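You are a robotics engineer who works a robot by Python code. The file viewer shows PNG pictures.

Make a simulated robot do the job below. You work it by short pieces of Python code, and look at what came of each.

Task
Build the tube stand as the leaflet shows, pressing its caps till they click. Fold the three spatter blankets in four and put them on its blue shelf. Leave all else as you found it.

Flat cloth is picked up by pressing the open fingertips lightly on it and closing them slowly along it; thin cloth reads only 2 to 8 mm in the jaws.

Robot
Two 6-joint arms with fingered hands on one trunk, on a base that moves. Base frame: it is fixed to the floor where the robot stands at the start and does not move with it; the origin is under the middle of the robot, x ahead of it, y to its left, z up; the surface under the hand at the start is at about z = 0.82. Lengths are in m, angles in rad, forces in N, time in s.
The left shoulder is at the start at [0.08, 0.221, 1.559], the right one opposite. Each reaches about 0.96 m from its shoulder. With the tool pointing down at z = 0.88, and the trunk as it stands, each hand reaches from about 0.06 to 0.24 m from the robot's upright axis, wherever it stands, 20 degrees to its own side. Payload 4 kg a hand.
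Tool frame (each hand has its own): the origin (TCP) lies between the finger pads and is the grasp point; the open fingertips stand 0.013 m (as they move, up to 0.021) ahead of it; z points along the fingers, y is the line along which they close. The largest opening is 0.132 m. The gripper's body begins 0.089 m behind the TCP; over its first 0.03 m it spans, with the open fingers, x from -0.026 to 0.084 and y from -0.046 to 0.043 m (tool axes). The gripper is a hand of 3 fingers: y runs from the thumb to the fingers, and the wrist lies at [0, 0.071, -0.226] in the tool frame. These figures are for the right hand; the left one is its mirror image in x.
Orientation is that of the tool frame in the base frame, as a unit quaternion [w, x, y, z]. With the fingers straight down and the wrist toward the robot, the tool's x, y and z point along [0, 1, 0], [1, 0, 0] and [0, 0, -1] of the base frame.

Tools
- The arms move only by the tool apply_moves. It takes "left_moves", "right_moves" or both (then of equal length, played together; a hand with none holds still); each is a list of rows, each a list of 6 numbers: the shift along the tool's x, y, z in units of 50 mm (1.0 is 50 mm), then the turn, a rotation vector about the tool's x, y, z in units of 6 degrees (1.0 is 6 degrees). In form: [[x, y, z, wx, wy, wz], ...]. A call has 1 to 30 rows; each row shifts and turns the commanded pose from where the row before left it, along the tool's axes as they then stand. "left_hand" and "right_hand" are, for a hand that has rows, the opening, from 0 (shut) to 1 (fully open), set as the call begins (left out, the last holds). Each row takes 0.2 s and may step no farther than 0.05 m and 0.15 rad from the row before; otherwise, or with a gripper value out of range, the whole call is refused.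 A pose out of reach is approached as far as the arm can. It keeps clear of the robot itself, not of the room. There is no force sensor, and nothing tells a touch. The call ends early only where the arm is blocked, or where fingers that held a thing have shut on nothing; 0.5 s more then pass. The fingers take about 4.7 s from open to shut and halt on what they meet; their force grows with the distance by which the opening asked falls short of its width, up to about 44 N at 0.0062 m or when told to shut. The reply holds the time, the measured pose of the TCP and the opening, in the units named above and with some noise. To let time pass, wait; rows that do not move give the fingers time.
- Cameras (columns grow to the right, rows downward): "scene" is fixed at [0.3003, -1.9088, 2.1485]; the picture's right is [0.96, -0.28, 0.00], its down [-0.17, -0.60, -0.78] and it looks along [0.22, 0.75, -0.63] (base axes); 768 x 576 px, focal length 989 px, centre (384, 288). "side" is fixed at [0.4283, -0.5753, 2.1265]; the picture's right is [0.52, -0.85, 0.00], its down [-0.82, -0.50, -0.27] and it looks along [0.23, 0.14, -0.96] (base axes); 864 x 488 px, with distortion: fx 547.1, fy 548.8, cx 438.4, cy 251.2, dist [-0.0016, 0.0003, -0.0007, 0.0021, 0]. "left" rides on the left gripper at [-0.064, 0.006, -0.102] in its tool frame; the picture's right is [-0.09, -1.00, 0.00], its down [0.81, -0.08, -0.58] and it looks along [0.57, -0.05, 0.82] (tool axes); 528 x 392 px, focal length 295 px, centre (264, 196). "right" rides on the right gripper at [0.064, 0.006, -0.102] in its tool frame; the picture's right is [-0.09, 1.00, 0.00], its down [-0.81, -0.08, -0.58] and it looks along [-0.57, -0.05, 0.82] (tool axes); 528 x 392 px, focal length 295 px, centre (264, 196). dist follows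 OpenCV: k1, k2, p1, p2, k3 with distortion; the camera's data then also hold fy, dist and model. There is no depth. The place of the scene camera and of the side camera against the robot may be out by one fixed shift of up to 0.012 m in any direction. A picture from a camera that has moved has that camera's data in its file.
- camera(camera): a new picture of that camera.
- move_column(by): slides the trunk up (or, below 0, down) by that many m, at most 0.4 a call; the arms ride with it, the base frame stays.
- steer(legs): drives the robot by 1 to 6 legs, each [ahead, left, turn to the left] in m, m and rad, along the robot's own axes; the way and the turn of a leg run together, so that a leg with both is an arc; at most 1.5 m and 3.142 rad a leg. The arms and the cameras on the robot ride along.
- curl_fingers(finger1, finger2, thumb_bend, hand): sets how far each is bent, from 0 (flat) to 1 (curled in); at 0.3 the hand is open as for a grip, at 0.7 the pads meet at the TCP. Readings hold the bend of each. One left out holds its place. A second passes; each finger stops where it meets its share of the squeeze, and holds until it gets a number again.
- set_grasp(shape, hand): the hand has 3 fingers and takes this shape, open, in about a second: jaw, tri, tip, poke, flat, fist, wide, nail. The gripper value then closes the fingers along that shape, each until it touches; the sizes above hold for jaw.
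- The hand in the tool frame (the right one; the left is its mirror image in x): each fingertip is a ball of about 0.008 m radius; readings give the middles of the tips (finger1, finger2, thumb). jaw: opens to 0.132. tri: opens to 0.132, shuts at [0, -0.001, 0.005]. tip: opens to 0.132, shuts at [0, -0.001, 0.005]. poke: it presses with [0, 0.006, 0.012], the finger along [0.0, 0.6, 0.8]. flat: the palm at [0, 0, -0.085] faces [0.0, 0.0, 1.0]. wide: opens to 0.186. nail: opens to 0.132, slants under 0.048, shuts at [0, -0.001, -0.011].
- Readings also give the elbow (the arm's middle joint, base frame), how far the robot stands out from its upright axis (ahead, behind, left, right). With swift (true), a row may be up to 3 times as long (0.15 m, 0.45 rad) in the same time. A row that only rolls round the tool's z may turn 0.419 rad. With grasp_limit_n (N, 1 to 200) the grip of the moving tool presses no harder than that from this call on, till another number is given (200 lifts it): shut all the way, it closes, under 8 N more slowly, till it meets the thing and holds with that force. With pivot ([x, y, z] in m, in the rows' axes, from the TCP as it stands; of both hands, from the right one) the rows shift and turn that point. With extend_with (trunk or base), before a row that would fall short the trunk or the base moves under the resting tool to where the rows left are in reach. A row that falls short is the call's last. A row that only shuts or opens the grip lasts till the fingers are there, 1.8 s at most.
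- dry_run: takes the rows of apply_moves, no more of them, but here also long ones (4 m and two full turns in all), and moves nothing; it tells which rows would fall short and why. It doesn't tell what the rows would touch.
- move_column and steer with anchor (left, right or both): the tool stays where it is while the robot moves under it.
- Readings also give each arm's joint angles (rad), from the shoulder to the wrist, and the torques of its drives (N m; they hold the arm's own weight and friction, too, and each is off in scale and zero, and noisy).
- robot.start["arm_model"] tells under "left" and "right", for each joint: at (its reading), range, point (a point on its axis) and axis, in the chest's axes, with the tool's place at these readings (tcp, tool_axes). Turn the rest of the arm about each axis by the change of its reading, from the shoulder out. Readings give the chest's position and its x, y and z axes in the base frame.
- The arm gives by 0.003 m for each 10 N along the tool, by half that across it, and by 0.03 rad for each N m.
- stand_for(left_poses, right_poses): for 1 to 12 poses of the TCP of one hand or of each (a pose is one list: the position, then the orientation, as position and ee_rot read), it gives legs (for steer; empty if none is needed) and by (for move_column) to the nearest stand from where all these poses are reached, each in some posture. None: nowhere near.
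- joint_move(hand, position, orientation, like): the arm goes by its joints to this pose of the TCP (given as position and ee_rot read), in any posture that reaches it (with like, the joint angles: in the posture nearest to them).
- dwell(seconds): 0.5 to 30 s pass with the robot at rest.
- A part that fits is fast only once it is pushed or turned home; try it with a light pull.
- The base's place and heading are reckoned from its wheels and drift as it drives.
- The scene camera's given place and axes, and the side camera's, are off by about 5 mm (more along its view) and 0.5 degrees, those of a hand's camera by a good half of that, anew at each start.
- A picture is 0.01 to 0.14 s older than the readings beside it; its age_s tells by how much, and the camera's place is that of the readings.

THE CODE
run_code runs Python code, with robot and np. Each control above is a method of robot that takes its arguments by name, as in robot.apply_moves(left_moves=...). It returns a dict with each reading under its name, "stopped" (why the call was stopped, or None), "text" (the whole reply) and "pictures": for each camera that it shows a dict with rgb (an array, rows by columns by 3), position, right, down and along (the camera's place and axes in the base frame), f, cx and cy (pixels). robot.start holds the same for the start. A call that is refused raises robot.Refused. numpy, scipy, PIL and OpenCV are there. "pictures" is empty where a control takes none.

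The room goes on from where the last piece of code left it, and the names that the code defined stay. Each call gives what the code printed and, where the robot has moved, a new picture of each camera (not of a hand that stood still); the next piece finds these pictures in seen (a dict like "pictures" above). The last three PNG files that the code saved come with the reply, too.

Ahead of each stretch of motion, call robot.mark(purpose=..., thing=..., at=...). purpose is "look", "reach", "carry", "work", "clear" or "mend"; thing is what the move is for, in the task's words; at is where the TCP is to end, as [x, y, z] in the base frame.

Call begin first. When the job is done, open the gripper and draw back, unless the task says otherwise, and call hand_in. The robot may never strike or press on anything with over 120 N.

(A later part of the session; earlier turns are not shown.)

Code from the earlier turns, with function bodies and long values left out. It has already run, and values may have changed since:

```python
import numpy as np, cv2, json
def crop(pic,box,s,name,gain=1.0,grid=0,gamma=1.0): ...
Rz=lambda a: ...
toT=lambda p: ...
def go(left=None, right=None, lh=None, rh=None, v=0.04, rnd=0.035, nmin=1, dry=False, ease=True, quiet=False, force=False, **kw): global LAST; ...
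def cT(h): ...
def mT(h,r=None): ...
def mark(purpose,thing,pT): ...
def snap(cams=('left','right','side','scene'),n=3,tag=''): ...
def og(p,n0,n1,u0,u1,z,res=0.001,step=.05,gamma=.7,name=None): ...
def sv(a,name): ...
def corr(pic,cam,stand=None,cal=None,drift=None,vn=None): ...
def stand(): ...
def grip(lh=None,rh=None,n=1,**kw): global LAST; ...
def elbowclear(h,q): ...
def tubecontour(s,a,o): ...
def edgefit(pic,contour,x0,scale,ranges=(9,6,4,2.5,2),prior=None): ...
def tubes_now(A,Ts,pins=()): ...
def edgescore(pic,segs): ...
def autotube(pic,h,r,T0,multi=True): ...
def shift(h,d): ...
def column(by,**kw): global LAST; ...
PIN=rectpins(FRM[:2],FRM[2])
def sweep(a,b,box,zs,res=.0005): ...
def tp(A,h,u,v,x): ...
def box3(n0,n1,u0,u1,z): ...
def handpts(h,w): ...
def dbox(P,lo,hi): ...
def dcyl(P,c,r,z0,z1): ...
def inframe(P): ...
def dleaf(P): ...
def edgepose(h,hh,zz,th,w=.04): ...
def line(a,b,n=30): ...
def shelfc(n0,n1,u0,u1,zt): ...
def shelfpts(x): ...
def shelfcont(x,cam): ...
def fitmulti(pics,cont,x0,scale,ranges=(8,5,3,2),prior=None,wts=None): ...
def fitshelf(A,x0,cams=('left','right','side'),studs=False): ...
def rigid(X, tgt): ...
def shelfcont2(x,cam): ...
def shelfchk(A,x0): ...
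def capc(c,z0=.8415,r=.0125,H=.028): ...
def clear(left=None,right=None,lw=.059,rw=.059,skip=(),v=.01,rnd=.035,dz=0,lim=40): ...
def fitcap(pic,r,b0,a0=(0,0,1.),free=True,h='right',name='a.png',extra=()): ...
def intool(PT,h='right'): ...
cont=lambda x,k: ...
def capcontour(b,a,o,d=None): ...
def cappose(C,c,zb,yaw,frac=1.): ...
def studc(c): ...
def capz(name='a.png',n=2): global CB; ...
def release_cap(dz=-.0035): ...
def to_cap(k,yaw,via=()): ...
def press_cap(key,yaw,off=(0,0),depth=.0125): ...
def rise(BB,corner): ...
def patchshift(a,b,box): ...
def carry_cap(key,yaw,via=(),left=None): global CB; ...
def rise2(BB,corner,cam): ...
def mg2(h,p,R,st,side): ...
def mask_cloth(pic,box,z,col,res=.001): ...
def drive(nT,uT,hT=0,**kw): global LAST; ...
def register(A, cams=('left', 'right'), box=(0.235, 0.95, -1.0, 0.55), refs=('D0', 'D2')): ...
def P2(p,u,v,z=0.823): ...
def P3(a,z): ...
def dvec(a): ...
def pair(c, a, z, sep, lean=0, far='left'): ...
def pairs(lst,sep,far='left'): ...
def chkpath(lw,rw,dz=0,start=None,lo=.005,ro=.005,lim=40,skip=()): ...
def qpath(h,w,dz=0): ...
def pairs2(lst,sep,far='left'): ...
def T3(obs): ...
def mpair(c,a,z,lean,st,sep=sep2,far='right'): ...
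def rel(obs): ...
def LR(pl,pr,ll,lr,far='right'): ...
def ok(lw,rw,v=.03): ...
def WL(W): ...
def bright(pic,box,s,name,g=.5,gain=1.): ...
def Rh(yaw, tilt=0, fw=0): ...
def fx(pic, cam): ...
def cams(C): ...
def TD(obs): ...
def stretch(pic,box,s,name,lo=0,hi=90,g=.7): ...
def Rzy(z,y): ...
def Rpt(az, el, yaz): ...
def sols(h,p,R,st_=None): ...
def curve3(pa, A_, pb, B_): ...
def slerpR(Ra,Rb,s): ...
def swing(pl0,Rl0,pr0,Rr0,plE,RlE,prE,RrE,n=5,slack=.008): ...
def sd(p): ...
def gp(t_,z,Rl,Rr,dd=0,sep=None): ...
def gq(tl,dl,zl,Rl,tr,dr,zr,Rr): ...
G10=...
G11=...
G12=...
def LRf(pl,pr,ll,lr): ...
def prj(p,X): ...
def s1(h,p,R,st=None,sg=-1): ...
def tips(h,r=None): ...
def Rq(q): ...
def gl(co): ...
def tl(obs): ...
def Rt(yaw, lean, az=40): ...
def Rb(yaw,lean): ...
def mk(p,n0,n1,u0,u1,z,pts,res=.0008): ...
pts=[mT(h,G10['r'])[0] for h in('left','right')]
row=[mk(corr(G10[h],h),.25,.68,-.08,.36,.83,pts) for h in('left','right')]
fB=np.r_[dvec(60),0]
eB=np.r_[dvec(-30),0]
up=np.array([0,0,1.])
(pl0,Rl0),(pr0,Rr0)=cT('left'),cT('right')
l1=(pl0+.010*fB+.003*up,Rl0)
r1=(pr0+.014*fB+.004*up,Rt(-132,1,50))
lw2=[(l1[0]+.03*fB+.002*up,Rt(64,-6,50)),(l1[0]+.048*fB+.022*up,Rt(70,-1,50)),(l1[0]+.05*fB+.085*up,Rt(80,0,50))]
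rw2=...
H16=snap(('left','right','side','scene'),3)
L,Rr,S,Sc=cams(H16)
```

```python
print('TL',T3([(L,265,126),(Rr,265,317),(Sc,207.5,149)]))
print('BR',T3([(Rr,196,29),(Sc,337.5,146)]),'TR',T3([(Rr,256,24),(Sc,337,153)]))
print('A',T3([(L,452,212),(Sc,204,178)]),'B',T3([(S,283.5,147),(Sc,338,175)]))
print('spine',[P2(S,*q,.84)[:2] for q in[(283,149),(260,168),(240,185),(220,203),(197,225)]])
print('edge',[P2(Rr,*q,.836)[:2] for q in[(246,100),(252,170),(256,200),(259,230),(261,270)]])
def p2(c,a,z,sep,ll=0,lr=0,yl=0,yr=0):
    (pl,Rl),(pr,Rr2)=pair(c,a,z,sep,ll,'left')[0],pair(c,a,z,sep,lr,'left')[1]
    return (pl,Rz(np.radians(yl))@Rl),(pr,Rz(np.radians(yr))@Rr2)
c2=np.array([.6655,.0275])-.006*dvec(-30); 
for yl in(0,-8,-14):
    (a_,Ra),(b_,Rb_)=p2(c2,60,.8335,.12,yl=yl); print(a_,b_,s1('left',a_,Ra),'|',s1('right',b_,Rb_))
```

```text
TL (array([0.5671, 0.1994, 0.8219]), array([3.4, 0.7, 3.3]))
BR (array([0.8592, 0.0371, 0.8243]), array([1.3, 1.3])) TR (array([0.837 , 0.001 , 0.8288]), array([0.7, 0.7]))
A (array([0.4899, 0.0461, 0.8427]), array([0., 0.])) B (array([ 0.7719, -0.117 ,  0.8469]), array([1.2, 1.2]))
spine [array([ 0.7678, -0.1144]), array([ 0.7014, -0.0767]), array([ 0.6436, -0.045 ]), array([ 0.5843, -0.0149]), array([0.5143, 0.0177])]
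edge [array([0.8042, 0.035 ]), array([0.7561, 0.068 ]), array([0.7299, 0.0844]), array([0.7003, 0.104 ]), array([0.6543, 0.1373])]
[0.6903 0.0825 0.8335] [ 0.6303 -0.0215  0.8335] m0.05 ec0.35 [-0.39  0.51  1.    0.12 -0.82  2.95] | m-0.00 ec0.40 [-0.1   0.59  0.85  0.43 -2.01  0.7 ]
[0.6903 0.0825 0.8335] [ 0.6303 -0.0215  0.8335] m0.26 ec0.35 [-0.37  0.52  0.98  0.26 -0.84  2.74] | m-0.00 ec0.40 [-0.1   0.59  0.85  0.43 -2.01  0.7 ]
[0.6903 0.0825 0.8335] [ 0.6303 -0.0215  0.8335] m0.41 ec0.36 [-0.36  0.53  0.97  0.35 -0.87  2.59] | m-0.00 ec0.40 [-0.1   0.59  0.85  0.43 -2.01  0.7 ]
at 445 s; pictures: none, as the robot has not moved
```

```python
c2=np.array([.668,.028])-.006*dvec(-30); a2=59.5; sepB=.128
gl_,gr_=p2(c2,a2,.8335,sepB,yl=-5,yr=-5)
hl,hr=p2(c2,a2,.872,sepB,yl=-6,yr=-9)
(pl0,Rl0),(pr0,Rr0)=cT('left'),cT('right')
lw=[(pl0+(hl[0]-pl0)*.45+.02*up+.008*fB,slerpR(Rl0,hl[1],.5)),(hl[0]+.012*up,slerpR(Rl0,hl[1],.95)),(hl[0]-.01*up,gl_[1])]
rw=[(pr0+(hr[0]-pr0)*.55+.02*up-.025*fB,slerpR(Rr0,hr[1],.5)),(hr[0]+.012*up,slerpR(Rr0,hr[1],.93)),(hr[0]-.01*up,hr[1])]
qpath('left',lw+[gl_]); qpath('right',rw+[gr_])
clear(lw+[gl_],rw+[gr_],.07,.07)
print(ok(lw+[gl_],rw+[gr_],.035))
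```

```text
left [0.642 0.155 0.928] [-0.21  0.39  1.47  0.57 -1.45  2.2 ] m 0.56 ec 0.33
   left [0.695 0.086 0.884] [-0.35  0.52  1.13  0.26 -1.    2.73] m 0.27 ec 0.36
   left [0.695 0.086 0.862] [-0.36  0.52  1.06  0.21 -0.92  2.81] m 0.19 ec 0.35
   left [0.695 0.086 0.834] [-0.36  0.54  0.96  0.23 -0.82  2.78] m 0.22 ec 0.36
   right [ 0.69  -0.028  0.925] [-0.01  0.59  1.13  0.77 -1.75  1.54] m 0.25 ec 0.40
   right [ 0.63  -0.024  0.884] [-0.07  0.54  1.1   0.6  -2.06  1.03] m -0.05 ec 0.39
   right [ 0.63  -0.024  0.862] [-0.08  0.56  1.    0.53 -2.04  0.9 ] m -0.03 ec 0.39
   right [ 0.63  -0.024  0.834] [-0.09  0.59  0.86  0.47 -1.97  0.78] m 0.03 ec 0.40
left margin 0.15 jump 0.04 elbow 0.324 {'table': (-1.0, 0.98, 9.0)}
right margin -0.04 jump 0.05 elbow 0.387 {'table': (-1.0, 0.98, 9.0)}
hand-hand -1
dry: right hand would fall short: row 13, 14 (row 13: joint 5 at its end (1 is at the shoulder); short by 0.011 m and 0.087 rad; another posture of the arm reaches the last pose; with extend_with the robot looks for a place from which the rows are in reach)
left fingertips at the last pose, as now bent (base frame): [[0.63, 0.294, 0.829], [0.622, 0.271, 0.83], [0.663, 0.27, 0.831]]
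right fingertips at the last pose, as now bent (base frame): [[0.634, 0.158, 0.83], [0.626, 0.135, 0.829], [0.592, 0.159 16
False
at 445 s; pictures: scene, side
```

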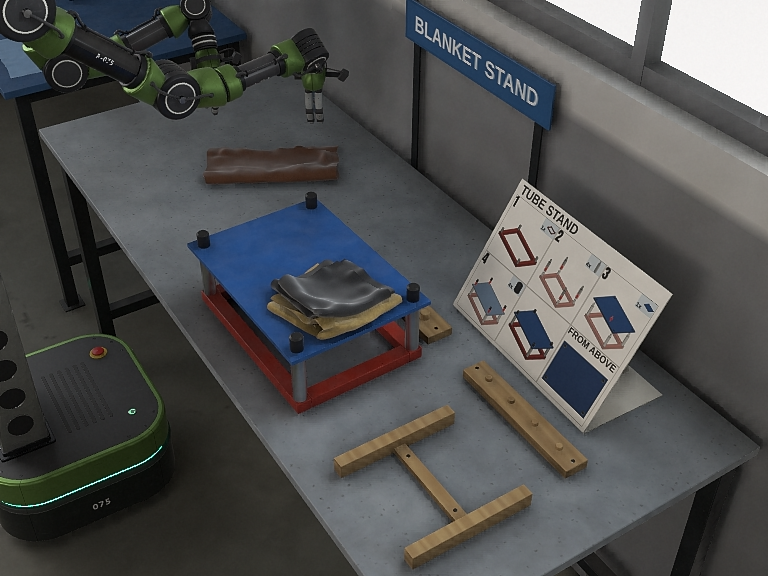

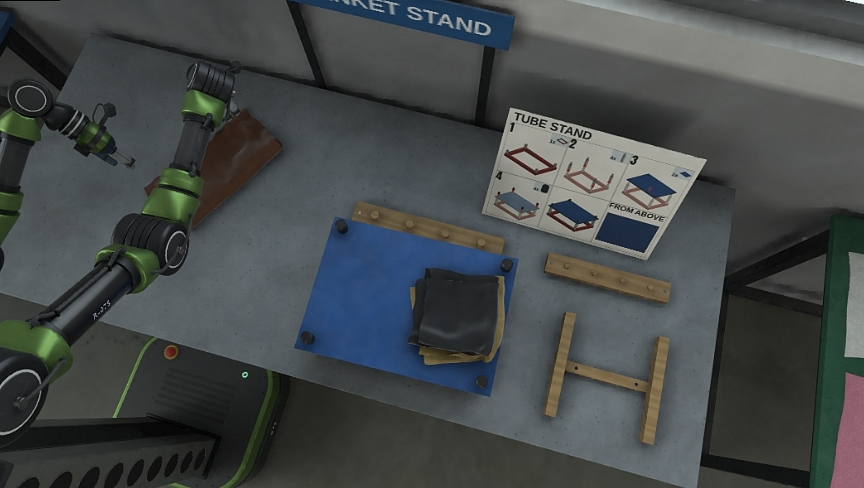

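```python
def hh(l,r,o=.07):
    A_=handpts('left',o); B_=handpts('right',o)
    a=l[0]+A_[:,:3]@l[1].T; b=r[0]+B_[:,:3]@r[1].T
    D=np.linalg.norm(a[:,None]-b[None],axis=2)-A_[:,3][:,None]-B_[:,3][None]; i,j=np.unravel_index(D.argmin(),D.shape)
    return round(1000*D.min(),1),A_[i].round(3),B_[j].round(3)
print('gray',hh(mT('left',G12['r']),mT('right',G12['r'])))
for l_,r_ in zip(lw+[gl_],rw+[gr_]): print(hh(l_,r_))
print(hh(*p2(c2,a2,.8335,.13)))
```

```text
gray (np.float64(-0.5), array([ 0.   ,  0.   , -0.125,  0.045]), array([ 0.068,  0.006, -0.107,  0.02 ]))
(np.float64(54.1), array([ 0.   , -0.056, -0.052,  0.013]), array([ 0.   , -0.056, -0.052,  0.013]))
(np.float64(6.0), array([ 0.   ,  0.   , -0.125,  0.045]), array([ 0.068,  0.006, -0.107,  0.02 ]))
(np.float64(1.4), array([ 0.   ,  0.   , -0.125,  0.045]), array([ 0.068,  0.006, -0.107,  0.02 ]))
(np.float64(-0.5), array([ 0.   ,  0.   , -0.125,  0.045]), array([ 0.068,  0.006, -0.107,  0.02 ]))
(np.float64(-0.2), array([ 0.   ,  0.   , -0.125,  0.045]), array([ 0.068,  0.006, -0.107,  0.02 ]))
at 445 s; pictures: none, as the robot has not moved
```

```python
sepB=.13
gl_,gr_=p2(c2,a2,.8335,sepB,yl=-3,yr=-3)
hl,hr=p2(c2,a2,.868,sepB,yl=-4,yr=-5)
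s0=stand(); st_=(s0[0],s0[1],s0[2],s0[3]+.05)
for w_,h_ in((hl,'left'),(gl_,'left'),(hr,'right'),(gr_,'right')): print(s1(h_,*w_,st_))
mark('reach','middle of the folded brown spatter blanket',gr_[0])
column(.05)
(pl0,Rl0),(pr0,Rr0)=cT('left'),cT('right')
lw=[(pl0+(hl[0]-pl0)*.45+.015*up+.008*fB,slerpR(Rl0,hl[1],.5)),(hl[0]+.02*up,slerpR(Rl0,hl[1],.93)),hl]
rw=[(pr0+(hr[0]-pr0)*.55+.02*up-.025*fB,slerpR(Rr0,hr[1],.5)),(hr[0]+.02*up-.004*fB,slerpR(Rr0,hr[1],.91)),hr]
clear(lw+[gl_],rw+[gr_],.07,.07)
if ok(lw+[gl_],rw+[gr_],.035):
    go(lw,rw,lh=.53,rh=.53,v=.035)
    H17=snap(('left','right','side','scene'),2)
    L,Rr,S,Sc=cams(H17)
    crop(Sc,(170,80,370,210),5,'b.png',gamma=.6,grid=10)
```

```text
m0.20 ec0.36 [-0.37  0.54  0.9   0.22 -0.77  2.8 ]
m0.23 ec0.37 [-0.37  0.59  0.71  0.24 -0.63  2.78]
m0.07 ec0.40 [-0.08  0.59  0.81  0.46 -1.93  0.76]
m0.21 ec0.42 [-0.08  0.67  0.56  0.43 -1.79  0.65]
left T[0.5921 0.1981 0.988 ] w0.0218 err(mm) [ 0.3 -0.9  0.8] rot(deg) [-0.1  0.1 -0.1]
right T[0.7905 0.0153 0.9969] w0.0215 err(mm) [-0.5 -1.2  2.7] rot(deg) [-0.1  0.  -0.1]
chest 1.4757
left margin 0.15 jump 0.05 elbow 0.323 {'table': (-1.0, 0.98, 9.0)}
right margin 0.05 jump 0.07 elbow 0.392 {'table': (-1.0, 0.98, 9.0)}
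hand-hand 1
dry: OK 17
left rows 16 margin 0.17 jump 0.1 q [-0.36  0.55  0.9   0.23 -0.77  2.79]
right rows 16 margin 0.05 jump 0.1 q [-0.08  0.61  0.79  0.46 -1.93  0.76]
left T[0.696  0.0852 0.87  ] w0.0693 err(mm) [ 0.2 -1.8  2. ] rot(deg) [-0.1  0.2 -0.2]
right T[ 0.6289 -0.0267  0.8706] w0.0701 err(mm) [-0.9 -1.7  2.6] rot(deg) [ 0.1  0.  -0.1]
at 450 s; pictures: scene, right, left, side, b.png
```

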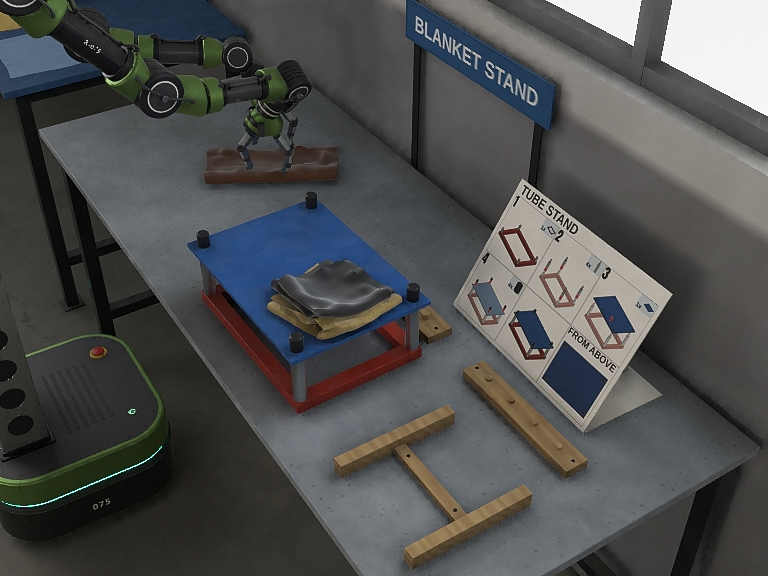

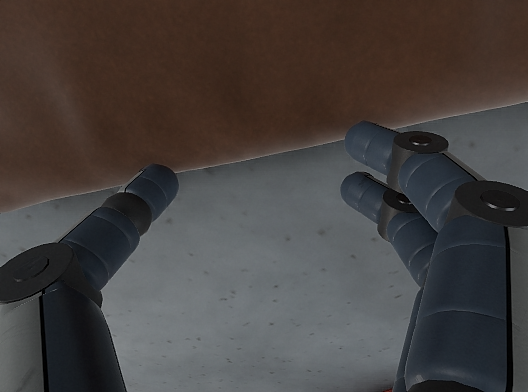

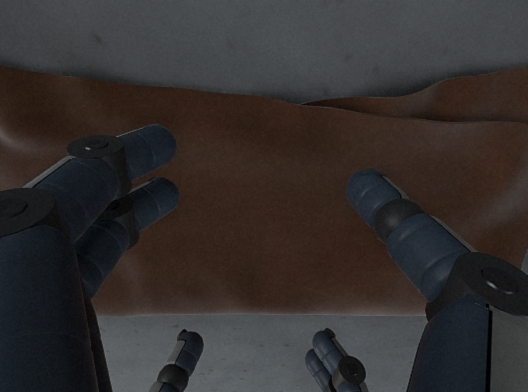

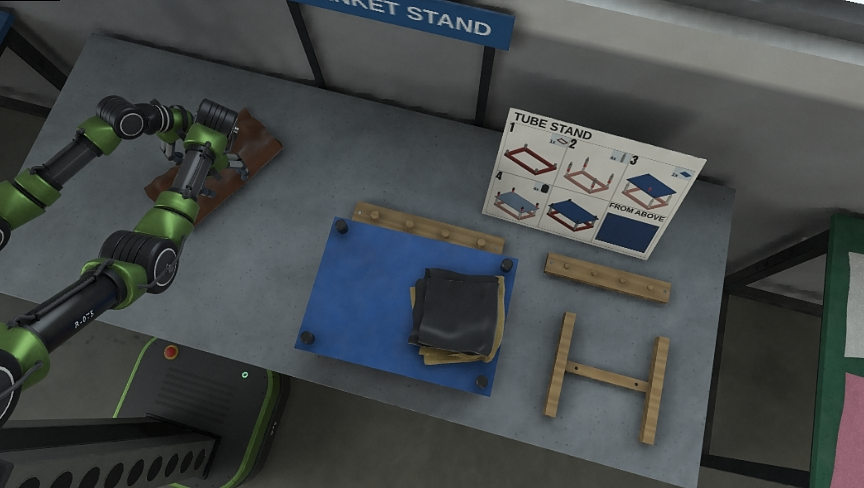

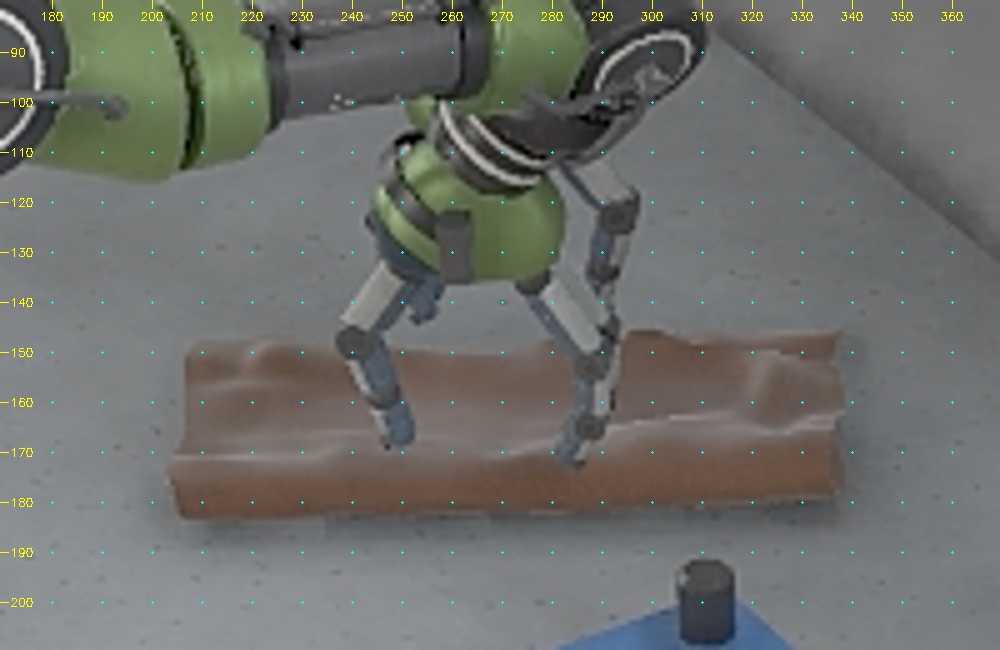

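```python
f2=dvec(a2); e2=dvec(a2-90)
def fe(p): q=np.array(p)[:2]-c2; return round(q@f2,4),round(q@e2,4)
print('edge',[fe(P2(L,*q,.832)) for q in[(130,84),(200,91),(270,99),(350,112),(420,119)]],'lower',[fe(P2(L,*q,.828)) for q in[(310,102),(350,97),(410,94)]])
print('spine',[fe(P2(Rr,*q,.838)) for q in[(100,190),(200,169),(270,154),(340,138),(420,121)]])
print('TCP',fe(mT('left')[0]),fe(mT('right')[0]))
print('ends',fe((.487,.043)),fe((.772,-.115)),'TL',fe((.572,.197)),'BR',fe((.859,.035)),'TR',fe((.837,.001)))
for h in('left','right'): print(h,mT(h,G12['r'])[0])
```

```text
edge [(np.float64(0.0917), np.float64(-0.0587)), (np.float64(0.0894), np.float64(-0.0278)), (np.float64(0.0865), np.float64(0.004)), (np.float64(0.0812), np.float64(0.0417)), (np.float64(0.0786), np.float64(0.0757))] lower [(np.float64(0.0842), np.float64(0.023)), (np.float64(0.087), np.float64(0.0416)), (np.float64(0.089), np.float64(0.0693))]
spine [(np.float64(-0.0772), np.float64(-0.0933)), (np.float64(-0.0746), np.float64(-0.035)), (np.float64(-0.0727), np.float64(0.0028)), (np.float64(-0.0703), np.float64(0.0381)), (np.float64(-0.0684), np.float64(0.0757))]
TCP (np.float64(0.0635), np.float64(0.0011)) (np.float64(-0.0669), np.float64(0.0001))
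ends (np.float64(-0.0789), np.float64(-0.1576)) (np.float64(-0.0704), np.float64(0.1682)) TL (np.float64(0.0969), np.float64(-0.1625)) BR (np.float64(0.103), np.float64(0.167)) TR (np.float64(0.0626), np.float64(0.1653))
left [0.4725 0.1915 0.8719]
right [0.3778 0.1021 0.8723]
at 450 s; pictures: none, as the robot has not moved
```

```python
c2=c2+.0065*f2
gl_,gr_=p2(c2,a2,.8325,sepB,yl=-2,yr=-2)
ml,mr=p2(c2,a2,.85,sepB,yl=-3,yr=-3)
if ok([ml,gl_],[mr,gr_],.012):
    mark('reach','middle of the folded brown spatter blanket',gr_[0])
    r=go([ml,gl_],[mr,gr_],v=.012,rnd=.008)
    if not r['stopped']:
        grip(0,0,n=2)
H18=snap(('left','right','side','scene'),2)
L,Rr,S,Sc=cams(H18)
crop(Sc,(170,80,370,210),5,'b.png',gamma=.6,grid=10)
```

```text
dry: OK 5
left rows 5 margin 0.22 jump 0.06 q [-0.36  0.6   0.69  0.24 -0.62  2.78]
right rows 5 margin 0.1 jump 0.1 q [-0.1   0.74  0.44  0.42 -1.74  0.62]
left T[0.7    0.0906 0.8363] w0.0693 err(mm) [ 0.9 -2.   3.8] rot(deg) [-0.3  0.1 -0.2]
right T[ 0.6322 -0.0207  0.8359] w0.0703 err(mm) [-0.9 -1.3  3.4] rot(deg) [-0.1 -0.1 -0.1]
left T[0.7002 0.0894 0.8365] w0.0034 err(mm) [ 1.1 -3.2  4. ] rot(deg) [-0.3  0.1 -0.2]
right T[ 0.6326 -0.0201  0.8363] w0.0047 err(mm) [-0.5 -0.7  3.8] rot(deg) [ 0.   0.  -0.1]
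at 461 s; pictures: scene, right, left, side, b.png
```

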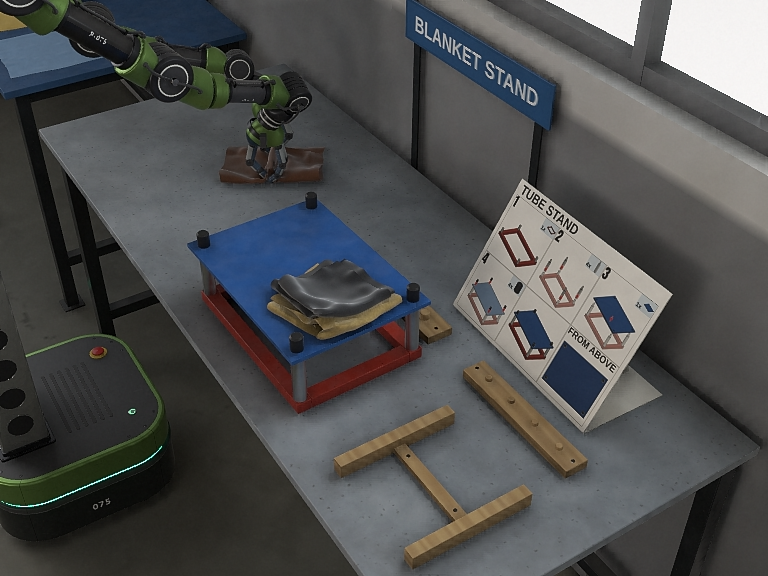

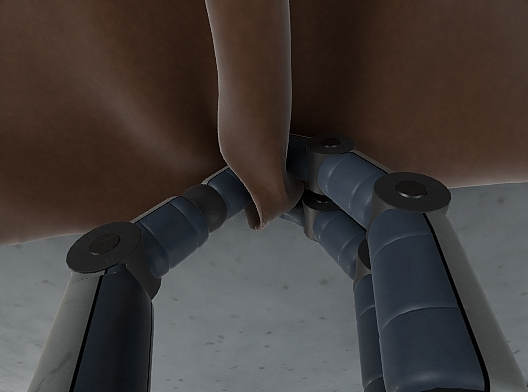

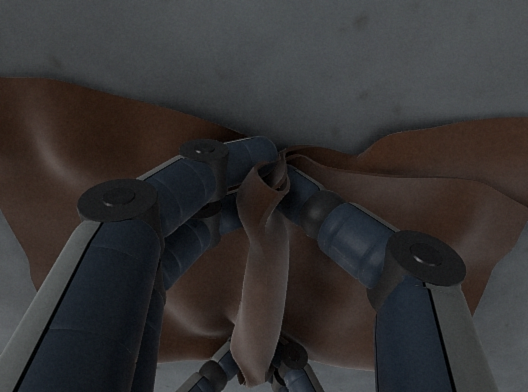

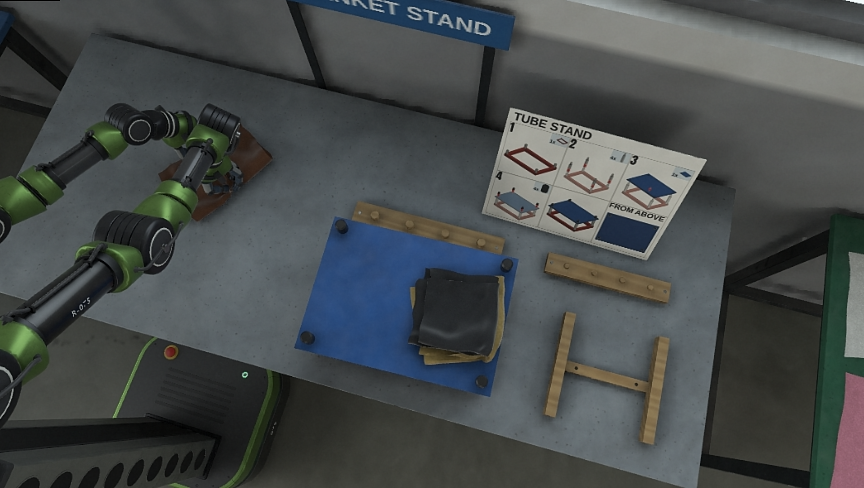

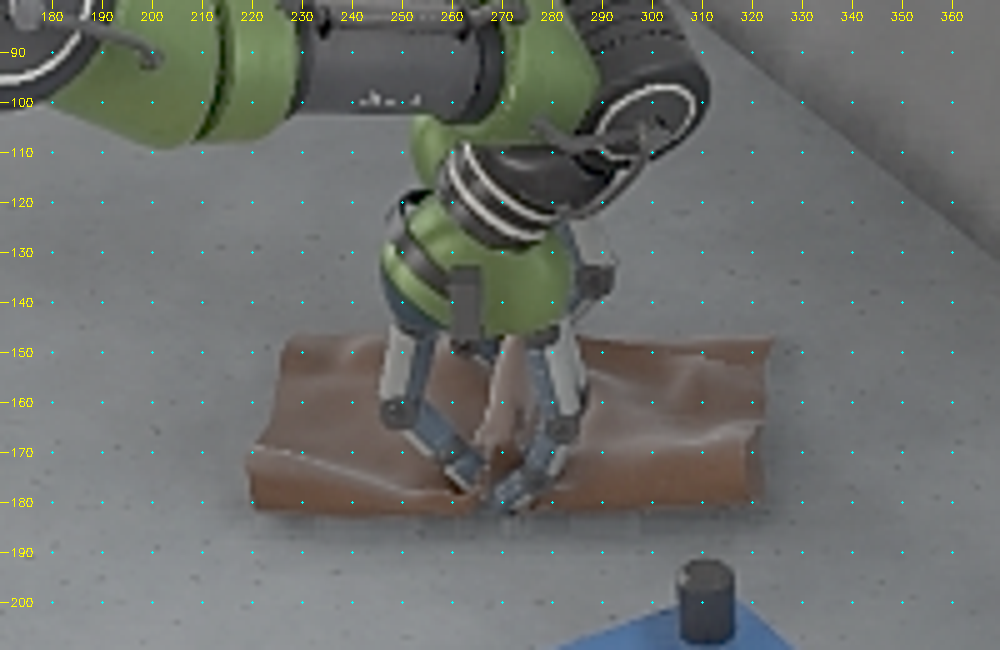

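```python
for k in ['G13','G14','G15','G16','G17','G18']:
    r=globals()[k]['r']; x_,y_,h_=r['robot x, y, heading']; b_=toT([x_,y_,0])
    s=k+' base %s ch %.3f'%(b_[:2].round(3),r['chest position'][2])
    for h in('left','right'):
        p,R=mT(h,r); s+=' | %s %s z%s q%s'%(h[0],(p-[b_[0],b_[1],0]).round(3),R[:,2].round(2),np.round(r[h+'_joint angles'],2)[[4,5,6]])
    print(s)
s0=stand(); st_=(s0[0],s0[1],s0[2],1.584)
for du in(.2,.14,.08,.02,-.04):
    for z_,ln in((1.135,0),(1.06,0),(.995,-10)):
        print(du,z_,mpair((s0[0]+.48,s0[1]+du),0,z_,ln,st_,.13,'left'))
```

```text
G13 base [-0.055  0.128] ch 1.541 | l [0.524 0.06  0.836] z[ 0. -0. -1.] q[ 0.49 -0.78  2.35] | r [ 0.429 -0.03   0.836] z[ 0.01 -0.   -1.  ] q[ 0.62 -1.65  1.11]
G14 base [-0.055  0.128] ch 1.584 | l [0.549 0.06  1.134] z[ 0. -0. -1.] q[ 0.7  -1.79  2.03] | r [0.419 0.058 1.135] z[ 0. -0. -1.] q[ 0.59 -1.69  2.3 ]
G15 base [-0.032 -0.563] ch 1.584 | l [0.547 0.056 1.134] z[ 0. -0. -1.] q[ 0.7  -1.79  2.03] | r [0.417 0.055 1.135] z[ 0. -0. -1.] q[ 0.59 -1.69  2.3 ]
G16 base [-0.032 -0.563] ch 1.584 | l [ 0.55  -0.05   1.102] z[-0.02  0.24 -0.97] q[ 0.38 -1.64  2.22] | r [ 0.421 -0.059  1.108] z[-0.02  0.24 -0.97] q[ 0.98 -1.78  1.93]
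G17 base [-0.032 -0.563] ch 1.584 | l [ 0.556 -0.131  1.012] z[-0.08  0.42 -0.9 ] q[ 0.18 -1.23  2.37] | r [ 0.43  -0.152  1.026] z[-0.06  0.37 -0.93] q[ 1.09 -1.96  1.49]
G18 base [-0.032 -0.563] ch 1.584 | l [ 0.552 -0.039  1.131] z[ 0.    0.01 -1.  ] q[ 0.56 -1.57  2.27] | r [ 0.423 -0.198  1.13 ] z[-0.    0.01 -1.  ] q[ 0.75 -1.92  2.03]
0.2 1.135 l m0.01 ec0.32 [ 0.1  0.3  1.7  0.8 -2.   1.8] | r m0.51 ec0.26 [-0.8  0.3  1.7  0.5 -1.5  2.5]
0.2 1.06 l m0.16 ec0.31 [ 0.1  0.2  1.6  0.7 -1.8  1.7] | r m0.62 ec0.25 [-0.8  0.3  1.5  0.5 -1.3  2.4]
0.2 0.995 l m0.33 ec0.30 [ 0.   0.2  1.5  0.5 -1.7  1.6] | r m0.85 ec0.23 [-0.7  0.2  1.4  0.7 -1.1  2.2]
0.14 1.135 l m0.09 ec0.31 [-0.   0.3  1.8  0.8 -1.9  1.9] | r m0.44 ec0.24 [-0.7  0.2  1.8  0.5 -1.6  2.4]
0.14 1.06 l m0.24 ec0.30 [-0.   0.2  1.6  0.7 -1.8  1.8] | r m0.62 ec0.23 [-0.7  0.2  1.7  0.5 -1.4  2.3]
0.14 0.995 l m0.39 ec0.29 [-0.1  0.2  1.4  0.5 -1.6  1.7] | r m0.86 ec0.22 [-0.6  0.1  1.6  0.7 -1.1  2.1]
0.08 1.135 l m0.17 ec0.31 [-0.2  0.3  1.7  0.7 -1.8  2. ] | r m0.36 ec0.23 [-0.6  0.1  2.   0.6 -1.6  2.4]
0.08 1.06 l m0.33 ec0.29 [-0.2  0.3  1.6  0.7 -1.7  1.9] | r m0.54 ec0.22 [-0.6  0.1  1.8  0.6 -1.5  2.2]
0.08 0.995 l m0.46 ec0.29 [-0.2  0.3  1.4  0.5 -1.5  1.8] | r m0.76 ec0.21 [-0.5  0.   1.7  0.8 -1.2  2. ]
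0.02 1.135 l m0.25 ec0.31 [-0.3  0.3  1.7  0.7 -1.8  2.1] | r m0.28 ec0.22 [-0.5  0.1  2.1  0.6 -1.7  2.3]
0.02 1.06 l m0.41 ec0.30 [-0.3  0.3  1.5  0.7 -1.6  1.9] | r m0.46 ec0.21 [-0.5 -0.   1.9  0.6 -1.5  2.1]
0.02 0.995 l m0.54 ec0.30 [-0.4  0.3  1.3  0.5 -1.5  1.9] | r m0.65 ec0.20 [-0.4 -0.1  1.7  0.8 -1.4  1.9]
-0.04 1.135 l m0.34 ec0.31 [-0.4  0.4  1.6  0.6 -1.7  2.1] | r m0.19 ec0.22 [-0.3  0.   2.1  0.7 -1.8  2.2]
-0.04 1.06 l m0.50 ec0.30 [-0.4  0.3  1.5  0.6 -1.5  2. ] | r m0.37 ec0.20 [-0.3 -0.1  2.   0.7 -1.6  2. ]
-0.04 0.995 l m0.62 ec0.31 [-0.5  0.4  1.2  0.5 -1.4  2. ] | r m0.53 ec0.19 [-0.2 -0.1  1.8  0.9 -1.5  1.8]
at 461 s; pictures: none, as the robot has not moved
```

```python
cE=np.array([s0[0]+.485,s0[1]+.12])
mark('carry','folded brown spatter blanket',(cE[0]-.065,cE[1],1.135))
column(.1085)
z0=cT('left')[0][2]
W_=[p2(c2+(cE-c2)*.08,56,z0+.04,sepB,yl=-2,yr=-2),p2(c2+(cE-c2)*.5,28,1.07,sepB),p2(cE,0,1.135,sepB)]
lw,rw=WL(W_); qpath('left',lw); qpath('right',rw); clear(lw,rw,.005,.005)
if ok(lw,rw,.03):
    go(lw,rw,v=.03)
H19=snap(('left','right','side','scene'),2)
L,Rr,S,Sc=cams(H19)
crop(Sc,(100,0,300,170),5,'b.png',gamma=.6,grid=10)
```

```text
left T[0.6989 0.0898 0.9414] w0.0032 err(mm) [-0.2 -2.9  0.3] rot(deg) [-0.1  0.3 -0.2]
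right T[ 0.634  -0.0206  0.943 ] w0.0048 err(mm) [ 0.9 -1.2  1.9] rot(deg) [-0.   0.1 -0.1]
chest 1.5843
   left [0.691 0.105 0.981] [-0.33  0.5   0.99  0.26 -0.83  2.73] m 0.28 ec 0.35
   left [0.651 0.161 1.07 ] [-0.2   0.38  1.44  0.53 -1.36  2.26] m 0.65 ec 0.33
   left [0.585 0.224 1.135] [-0.07  0.31  1.73  0.74 -1.89  1.93] m 0.12 ec 0.32
   right [ 0.618 -0.002  0.981] [-0.13  0.56  0.89  0.5  -1.95  0.83] m 0.06 ec 0.39
   right [0.536 0.1   1.07 ] [-0.32  0.28  1.57  0.73 -1.89  1.64] m 0.12 ec 0.29
   right [0.455 0.224 1.135] [-0.67  0.22  1.86  0.53 -1.6   2.39] m 0.41 ec 0.24
left margin 0.12 jump 0.06 elbow 0.319 {}
right margin 0.03 jump 0.1 elbow 0.245 {}
hand-hand -4
dry: OK 14
left rows 14 margin 0.12 jump 0.15 q [-0.07  0.31  1.73  0.74 -1.89  1.93]
right rows 14 margin 0.03 jump 0.21 q [-0.67  0.22  1.86  0.53 -1.6   2.39]
left T[0.584  0.223  1.1357] w0.0032 err(mm) [-1.5 -0.8  0.7] rot(deg) [-0.3  0.2  0.3]
right T[0.4546 0.2227 1.1387] w0.0046 err(mm) [-0.9 -1.1  3.7] rot(deg) [-0.1  0.2  0. ]
at 467 s; pictures: scene, right, left, side, b.png
```

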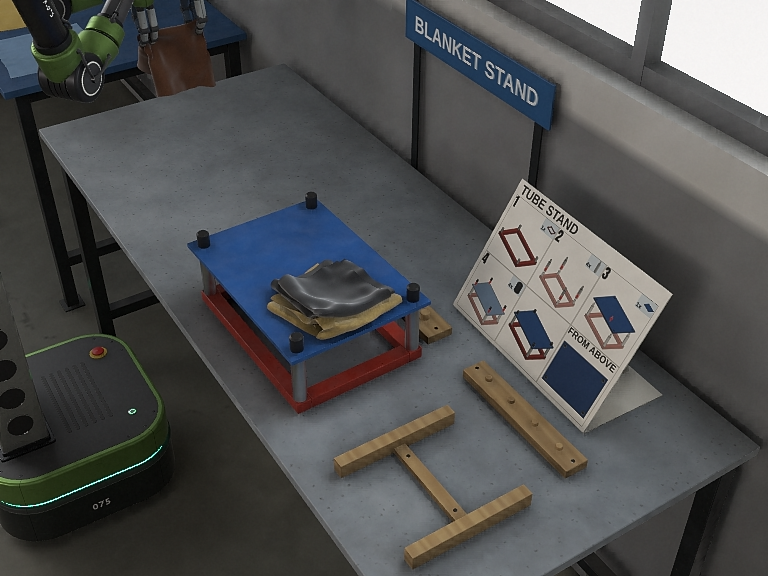

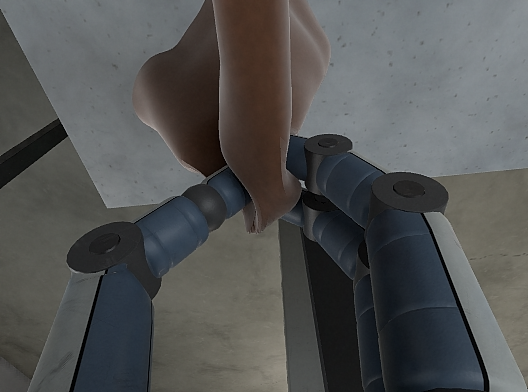

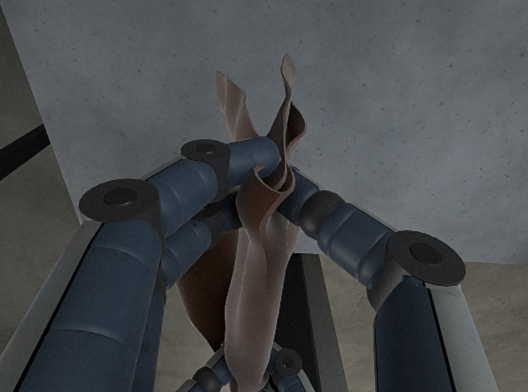

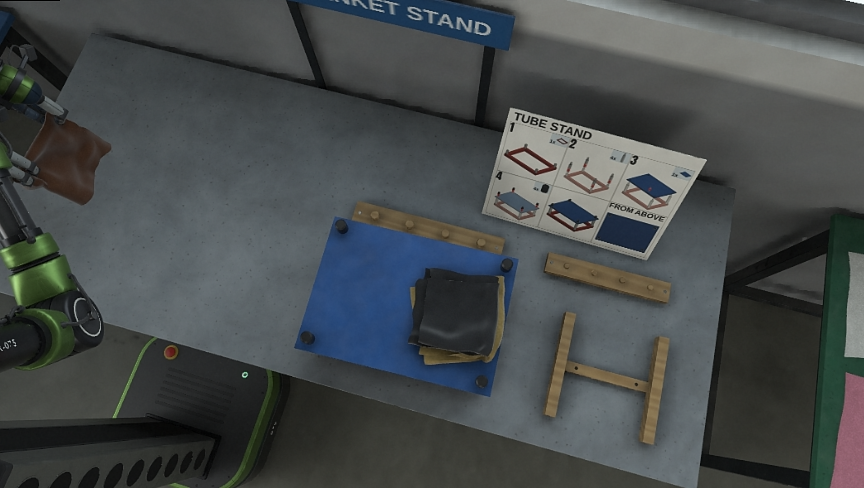

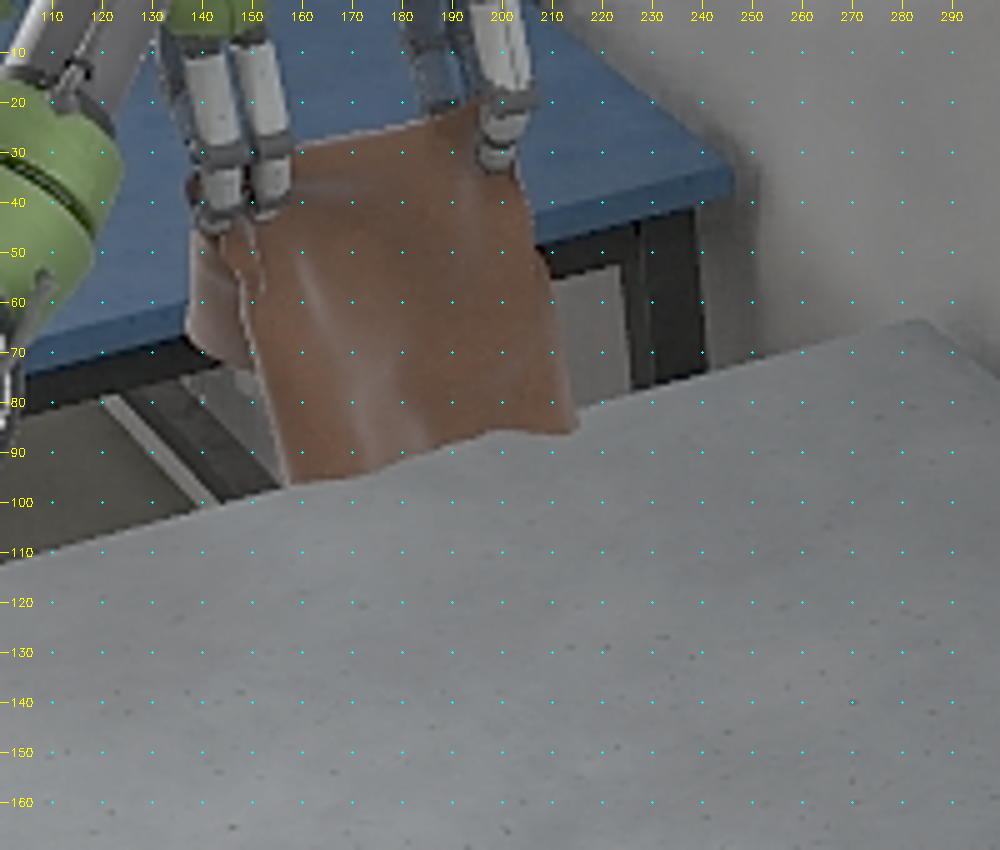

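```python
cm_=(mT('left')[0]+mT('right')[0])/2
for nm,o in dict(leadfar=[(L,287,53),(S,111,145),(Sc,215,85)],leadnear=[(S,92,204),(Sc,158,96)],trailnear=[(Rr,138,112),(Sc,138,68),(L,185,310)]).items():
    X=T3(o); print(nm,(X[0]-cm_).round(3),X[1])
mark('carry','folded brown spatter blanket',(.375,-.255,1.135))
drive(-.045,-.378,.016)
H20=snap(('left','right','side','scene'),3)
x=register(H20); print(x)
```

```text
leadfar [ 0.089 -0.017 -0.148] [1.5 2.3 2.6]
leadnear [-0.068 -0.066 -0.112] [8.4 8.4]
trailnear [-0.074  0.055 -0.064] [25.7 22.2 24.9]
left T[ 0.5036 -0.2629  1.1359] w0.0032 err(mm) [0. 0. 0.] rot(deg) [0. 0. 0.]
right T[ 0.3741 -0.2644  1.1386] w0.0046 err(mm) [0. 0. 0.] rot(deg) [0. 0. 0.]
[-0.0423 -0.3941  0.0195  1.5844]
few 0
None
at 471 s; pictures: scene, right, left, side
```

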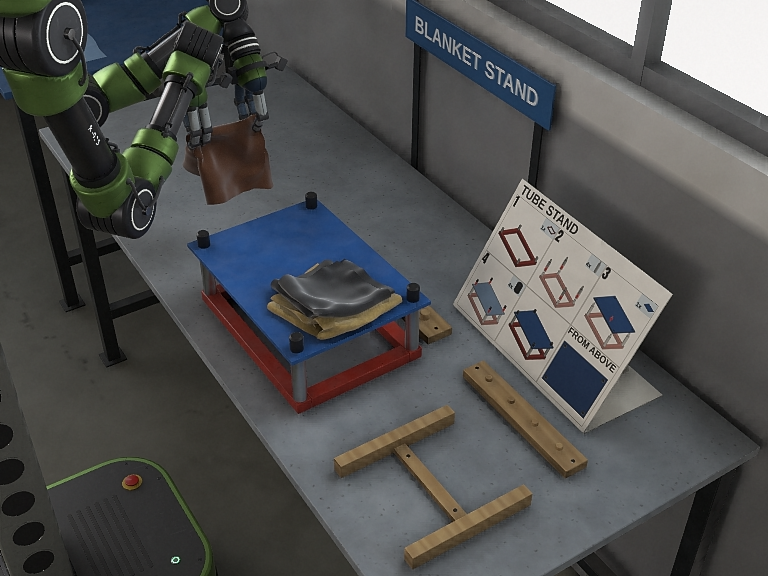

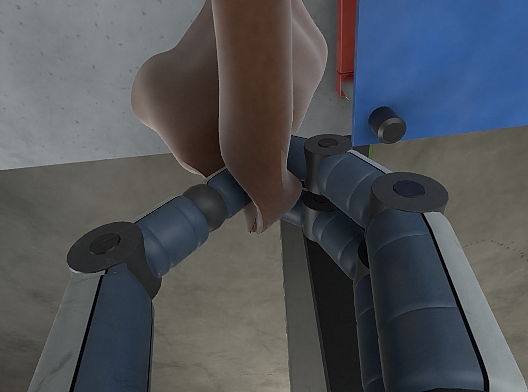

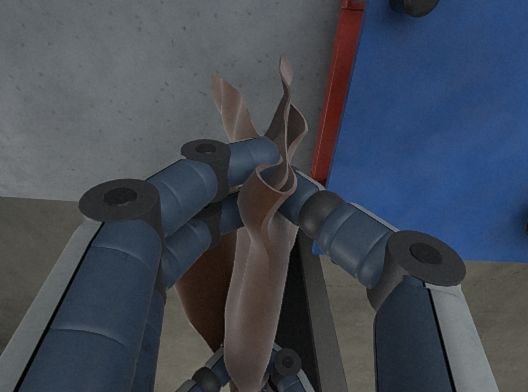

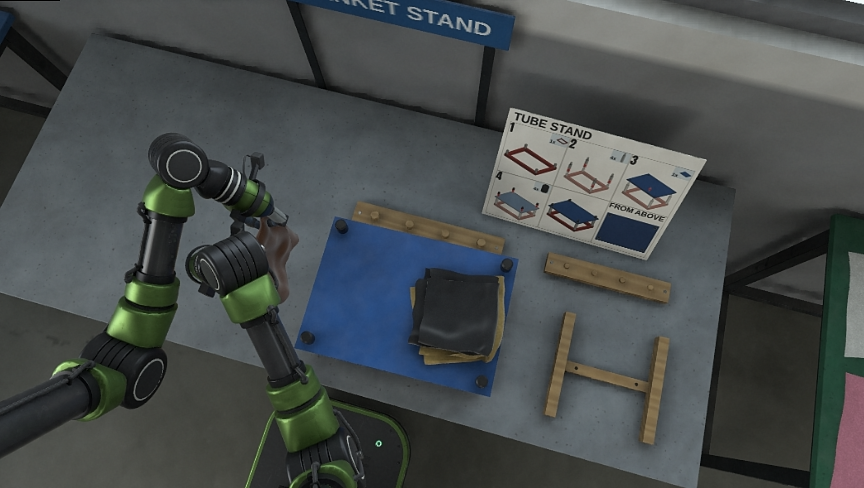

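```python
L,Rr=corr(H20['left'],'left'),corr(H20['right'],'right')
crop(Rr,(340,90,430,160),10,'a.png',gamma=.6,grid=10)
crop(L,(340,0,460,60),8,'b.png',gamma=.6,grid=10)
print('NL top',P2(Rr,392,131,.9985),'true (0.3115,-0.3768)')
print('shelf corner',P2(Rr,353.5,145,.9678),'edge',P2(Rr,357,5,.9678),'near edge',P2(Rr,520,128,.9678),P2(L,520,261,.9678))
print('left edge',P2(L,366,5,.9678),P2(L,326,185,.9678))
print(PIN)
```

```text
NL top [ 0.325  -0.3728  0.9985] true (0.3115,-0.3768)
shelf corner [ 0.2986 -0.3493  0.9678] edge [ 0.419  -0.3414  0.9678] near edge [ 0.3029 -0.5097  0.9678] [ 0.3143 -0.6231  0.9678]
left edge [ 0.5656 -0.3345  0.9678] [ 0.403  -0.3421  0.9678]
{'FL': array([ 0.5614, -0.3707]), 'FR': array([ 0.5703, -0.7406]), 'NL': array([ 0.3115, -0.3768]), 'NR': array([ 0.3204, -0.7466])}
at 471 s; pictures: a.png, b.png
```

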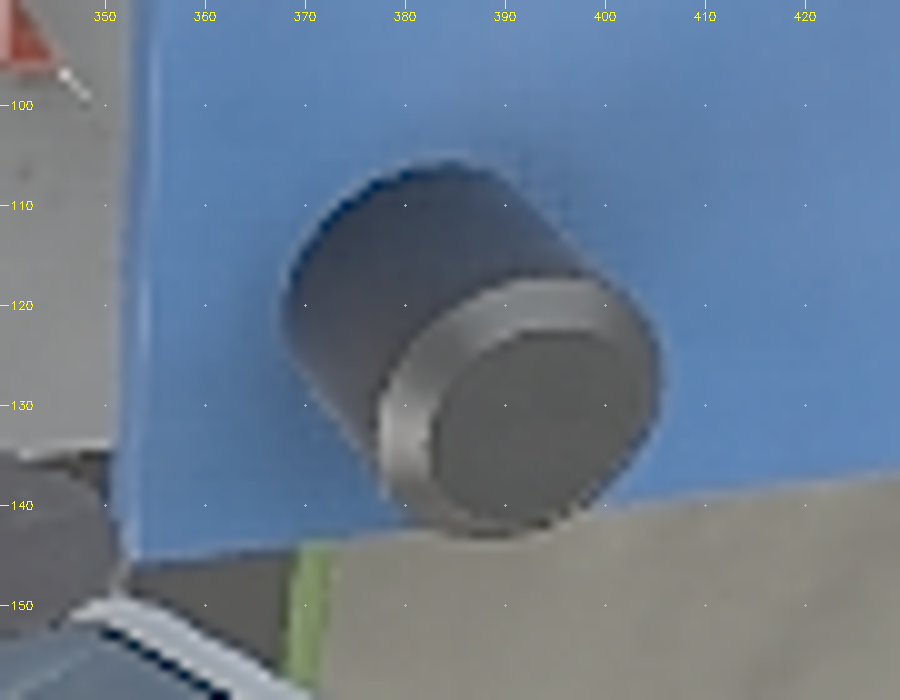

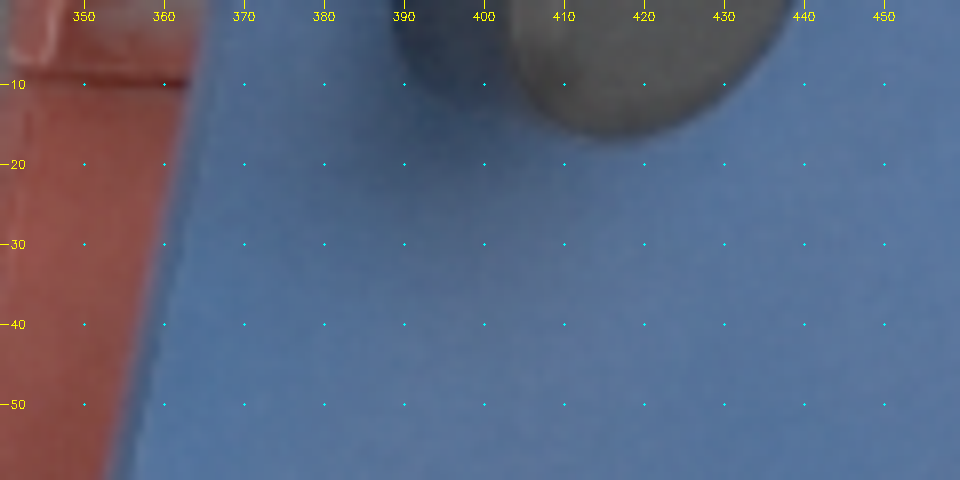

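```python
DR=[np.array([-.0135,-.004,-.028]),np.array([.325,-.373])]
L,Rr,S,Sc=cams(H20)
cm_=(mT('left')[0]+mT('right')[0])/2; print(cm_)
for t in tips('left',H20['r']): print(t.round(3),prj(S,t).round(1),prj(Sc,t).round(1))
for nm,o in dict(leadfar=[(L,285,57),(S,299,238),(Sc,272,187)],leadnear=[(S,283,302),(Sc,208,204)],trailnear=[(Rr,135,105),(Sc,184,166)],trailnear2=[(Rr,150,58),(Sc,196,176)]).items():
    X=T3(o); print(nm,X[0],(X[0]-cm_).round(3),X[1])
for nm,o in dict(y1=[(S,409,287),(Sc,315,263)],y2=[(S,411,342),(Sc,268,291)],g1=[(S,426,268),(Sc,336,260)],g2=[(S,414,343),(Sc,272,278)]).items(): print(nm,T3(o))
crop(S,(240,195,470,380),4.2,'a.png',gamma=.55,grid=10)
crop(Sc,(170,100,420,345),4,'b.png',gamma=.55,grid=10)
```

```text
[ 0.4389 -0.2637  1.1372]
[ 0.516 -0.26   1.132] [269.1 216.1] [260.1 125.4]
[ 0.492 -0.258  1.132] [263.8 227.2] [249.2 128.3]
[ 0.504 -0.271  1.134] [272.2 222.7] [257.3 128.4]
leadfar [ 0.5242 -0.2779  0.9877] [ 0.085 -0.014 -0.15 ] [2.  2.5 1.8]
leadnear [ 0.3733 -0.3041  1.0133] [-0.066 -0.04  -0.124] [5.3 5.3]
trailnear [ 0.3742 -0.1704  1.0308] [-0.065  0.093 -0.106] [2.4 2.4]
trailnear2 [ 0.3971 -0.1794  1.0032] [-0.042  0.084 -0.134] [4.9 4.9]
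y1 (array([ 0.4893, -0.54  ,  0.9707]), array([1.9, 1.9]))
y2 (array([ 0.3741, -0.5781,  0.975 ]), array([6.1, 6.1]))
g1 (array([ 0.5318, -0.5615,  0.9779]), array([8.5, 8.5]))
g2 (array([ 0.3747, -0.589 ,  1.0122]), array([1.4, 1.4]))
at 471 s; pictures: a.png, b.png
```

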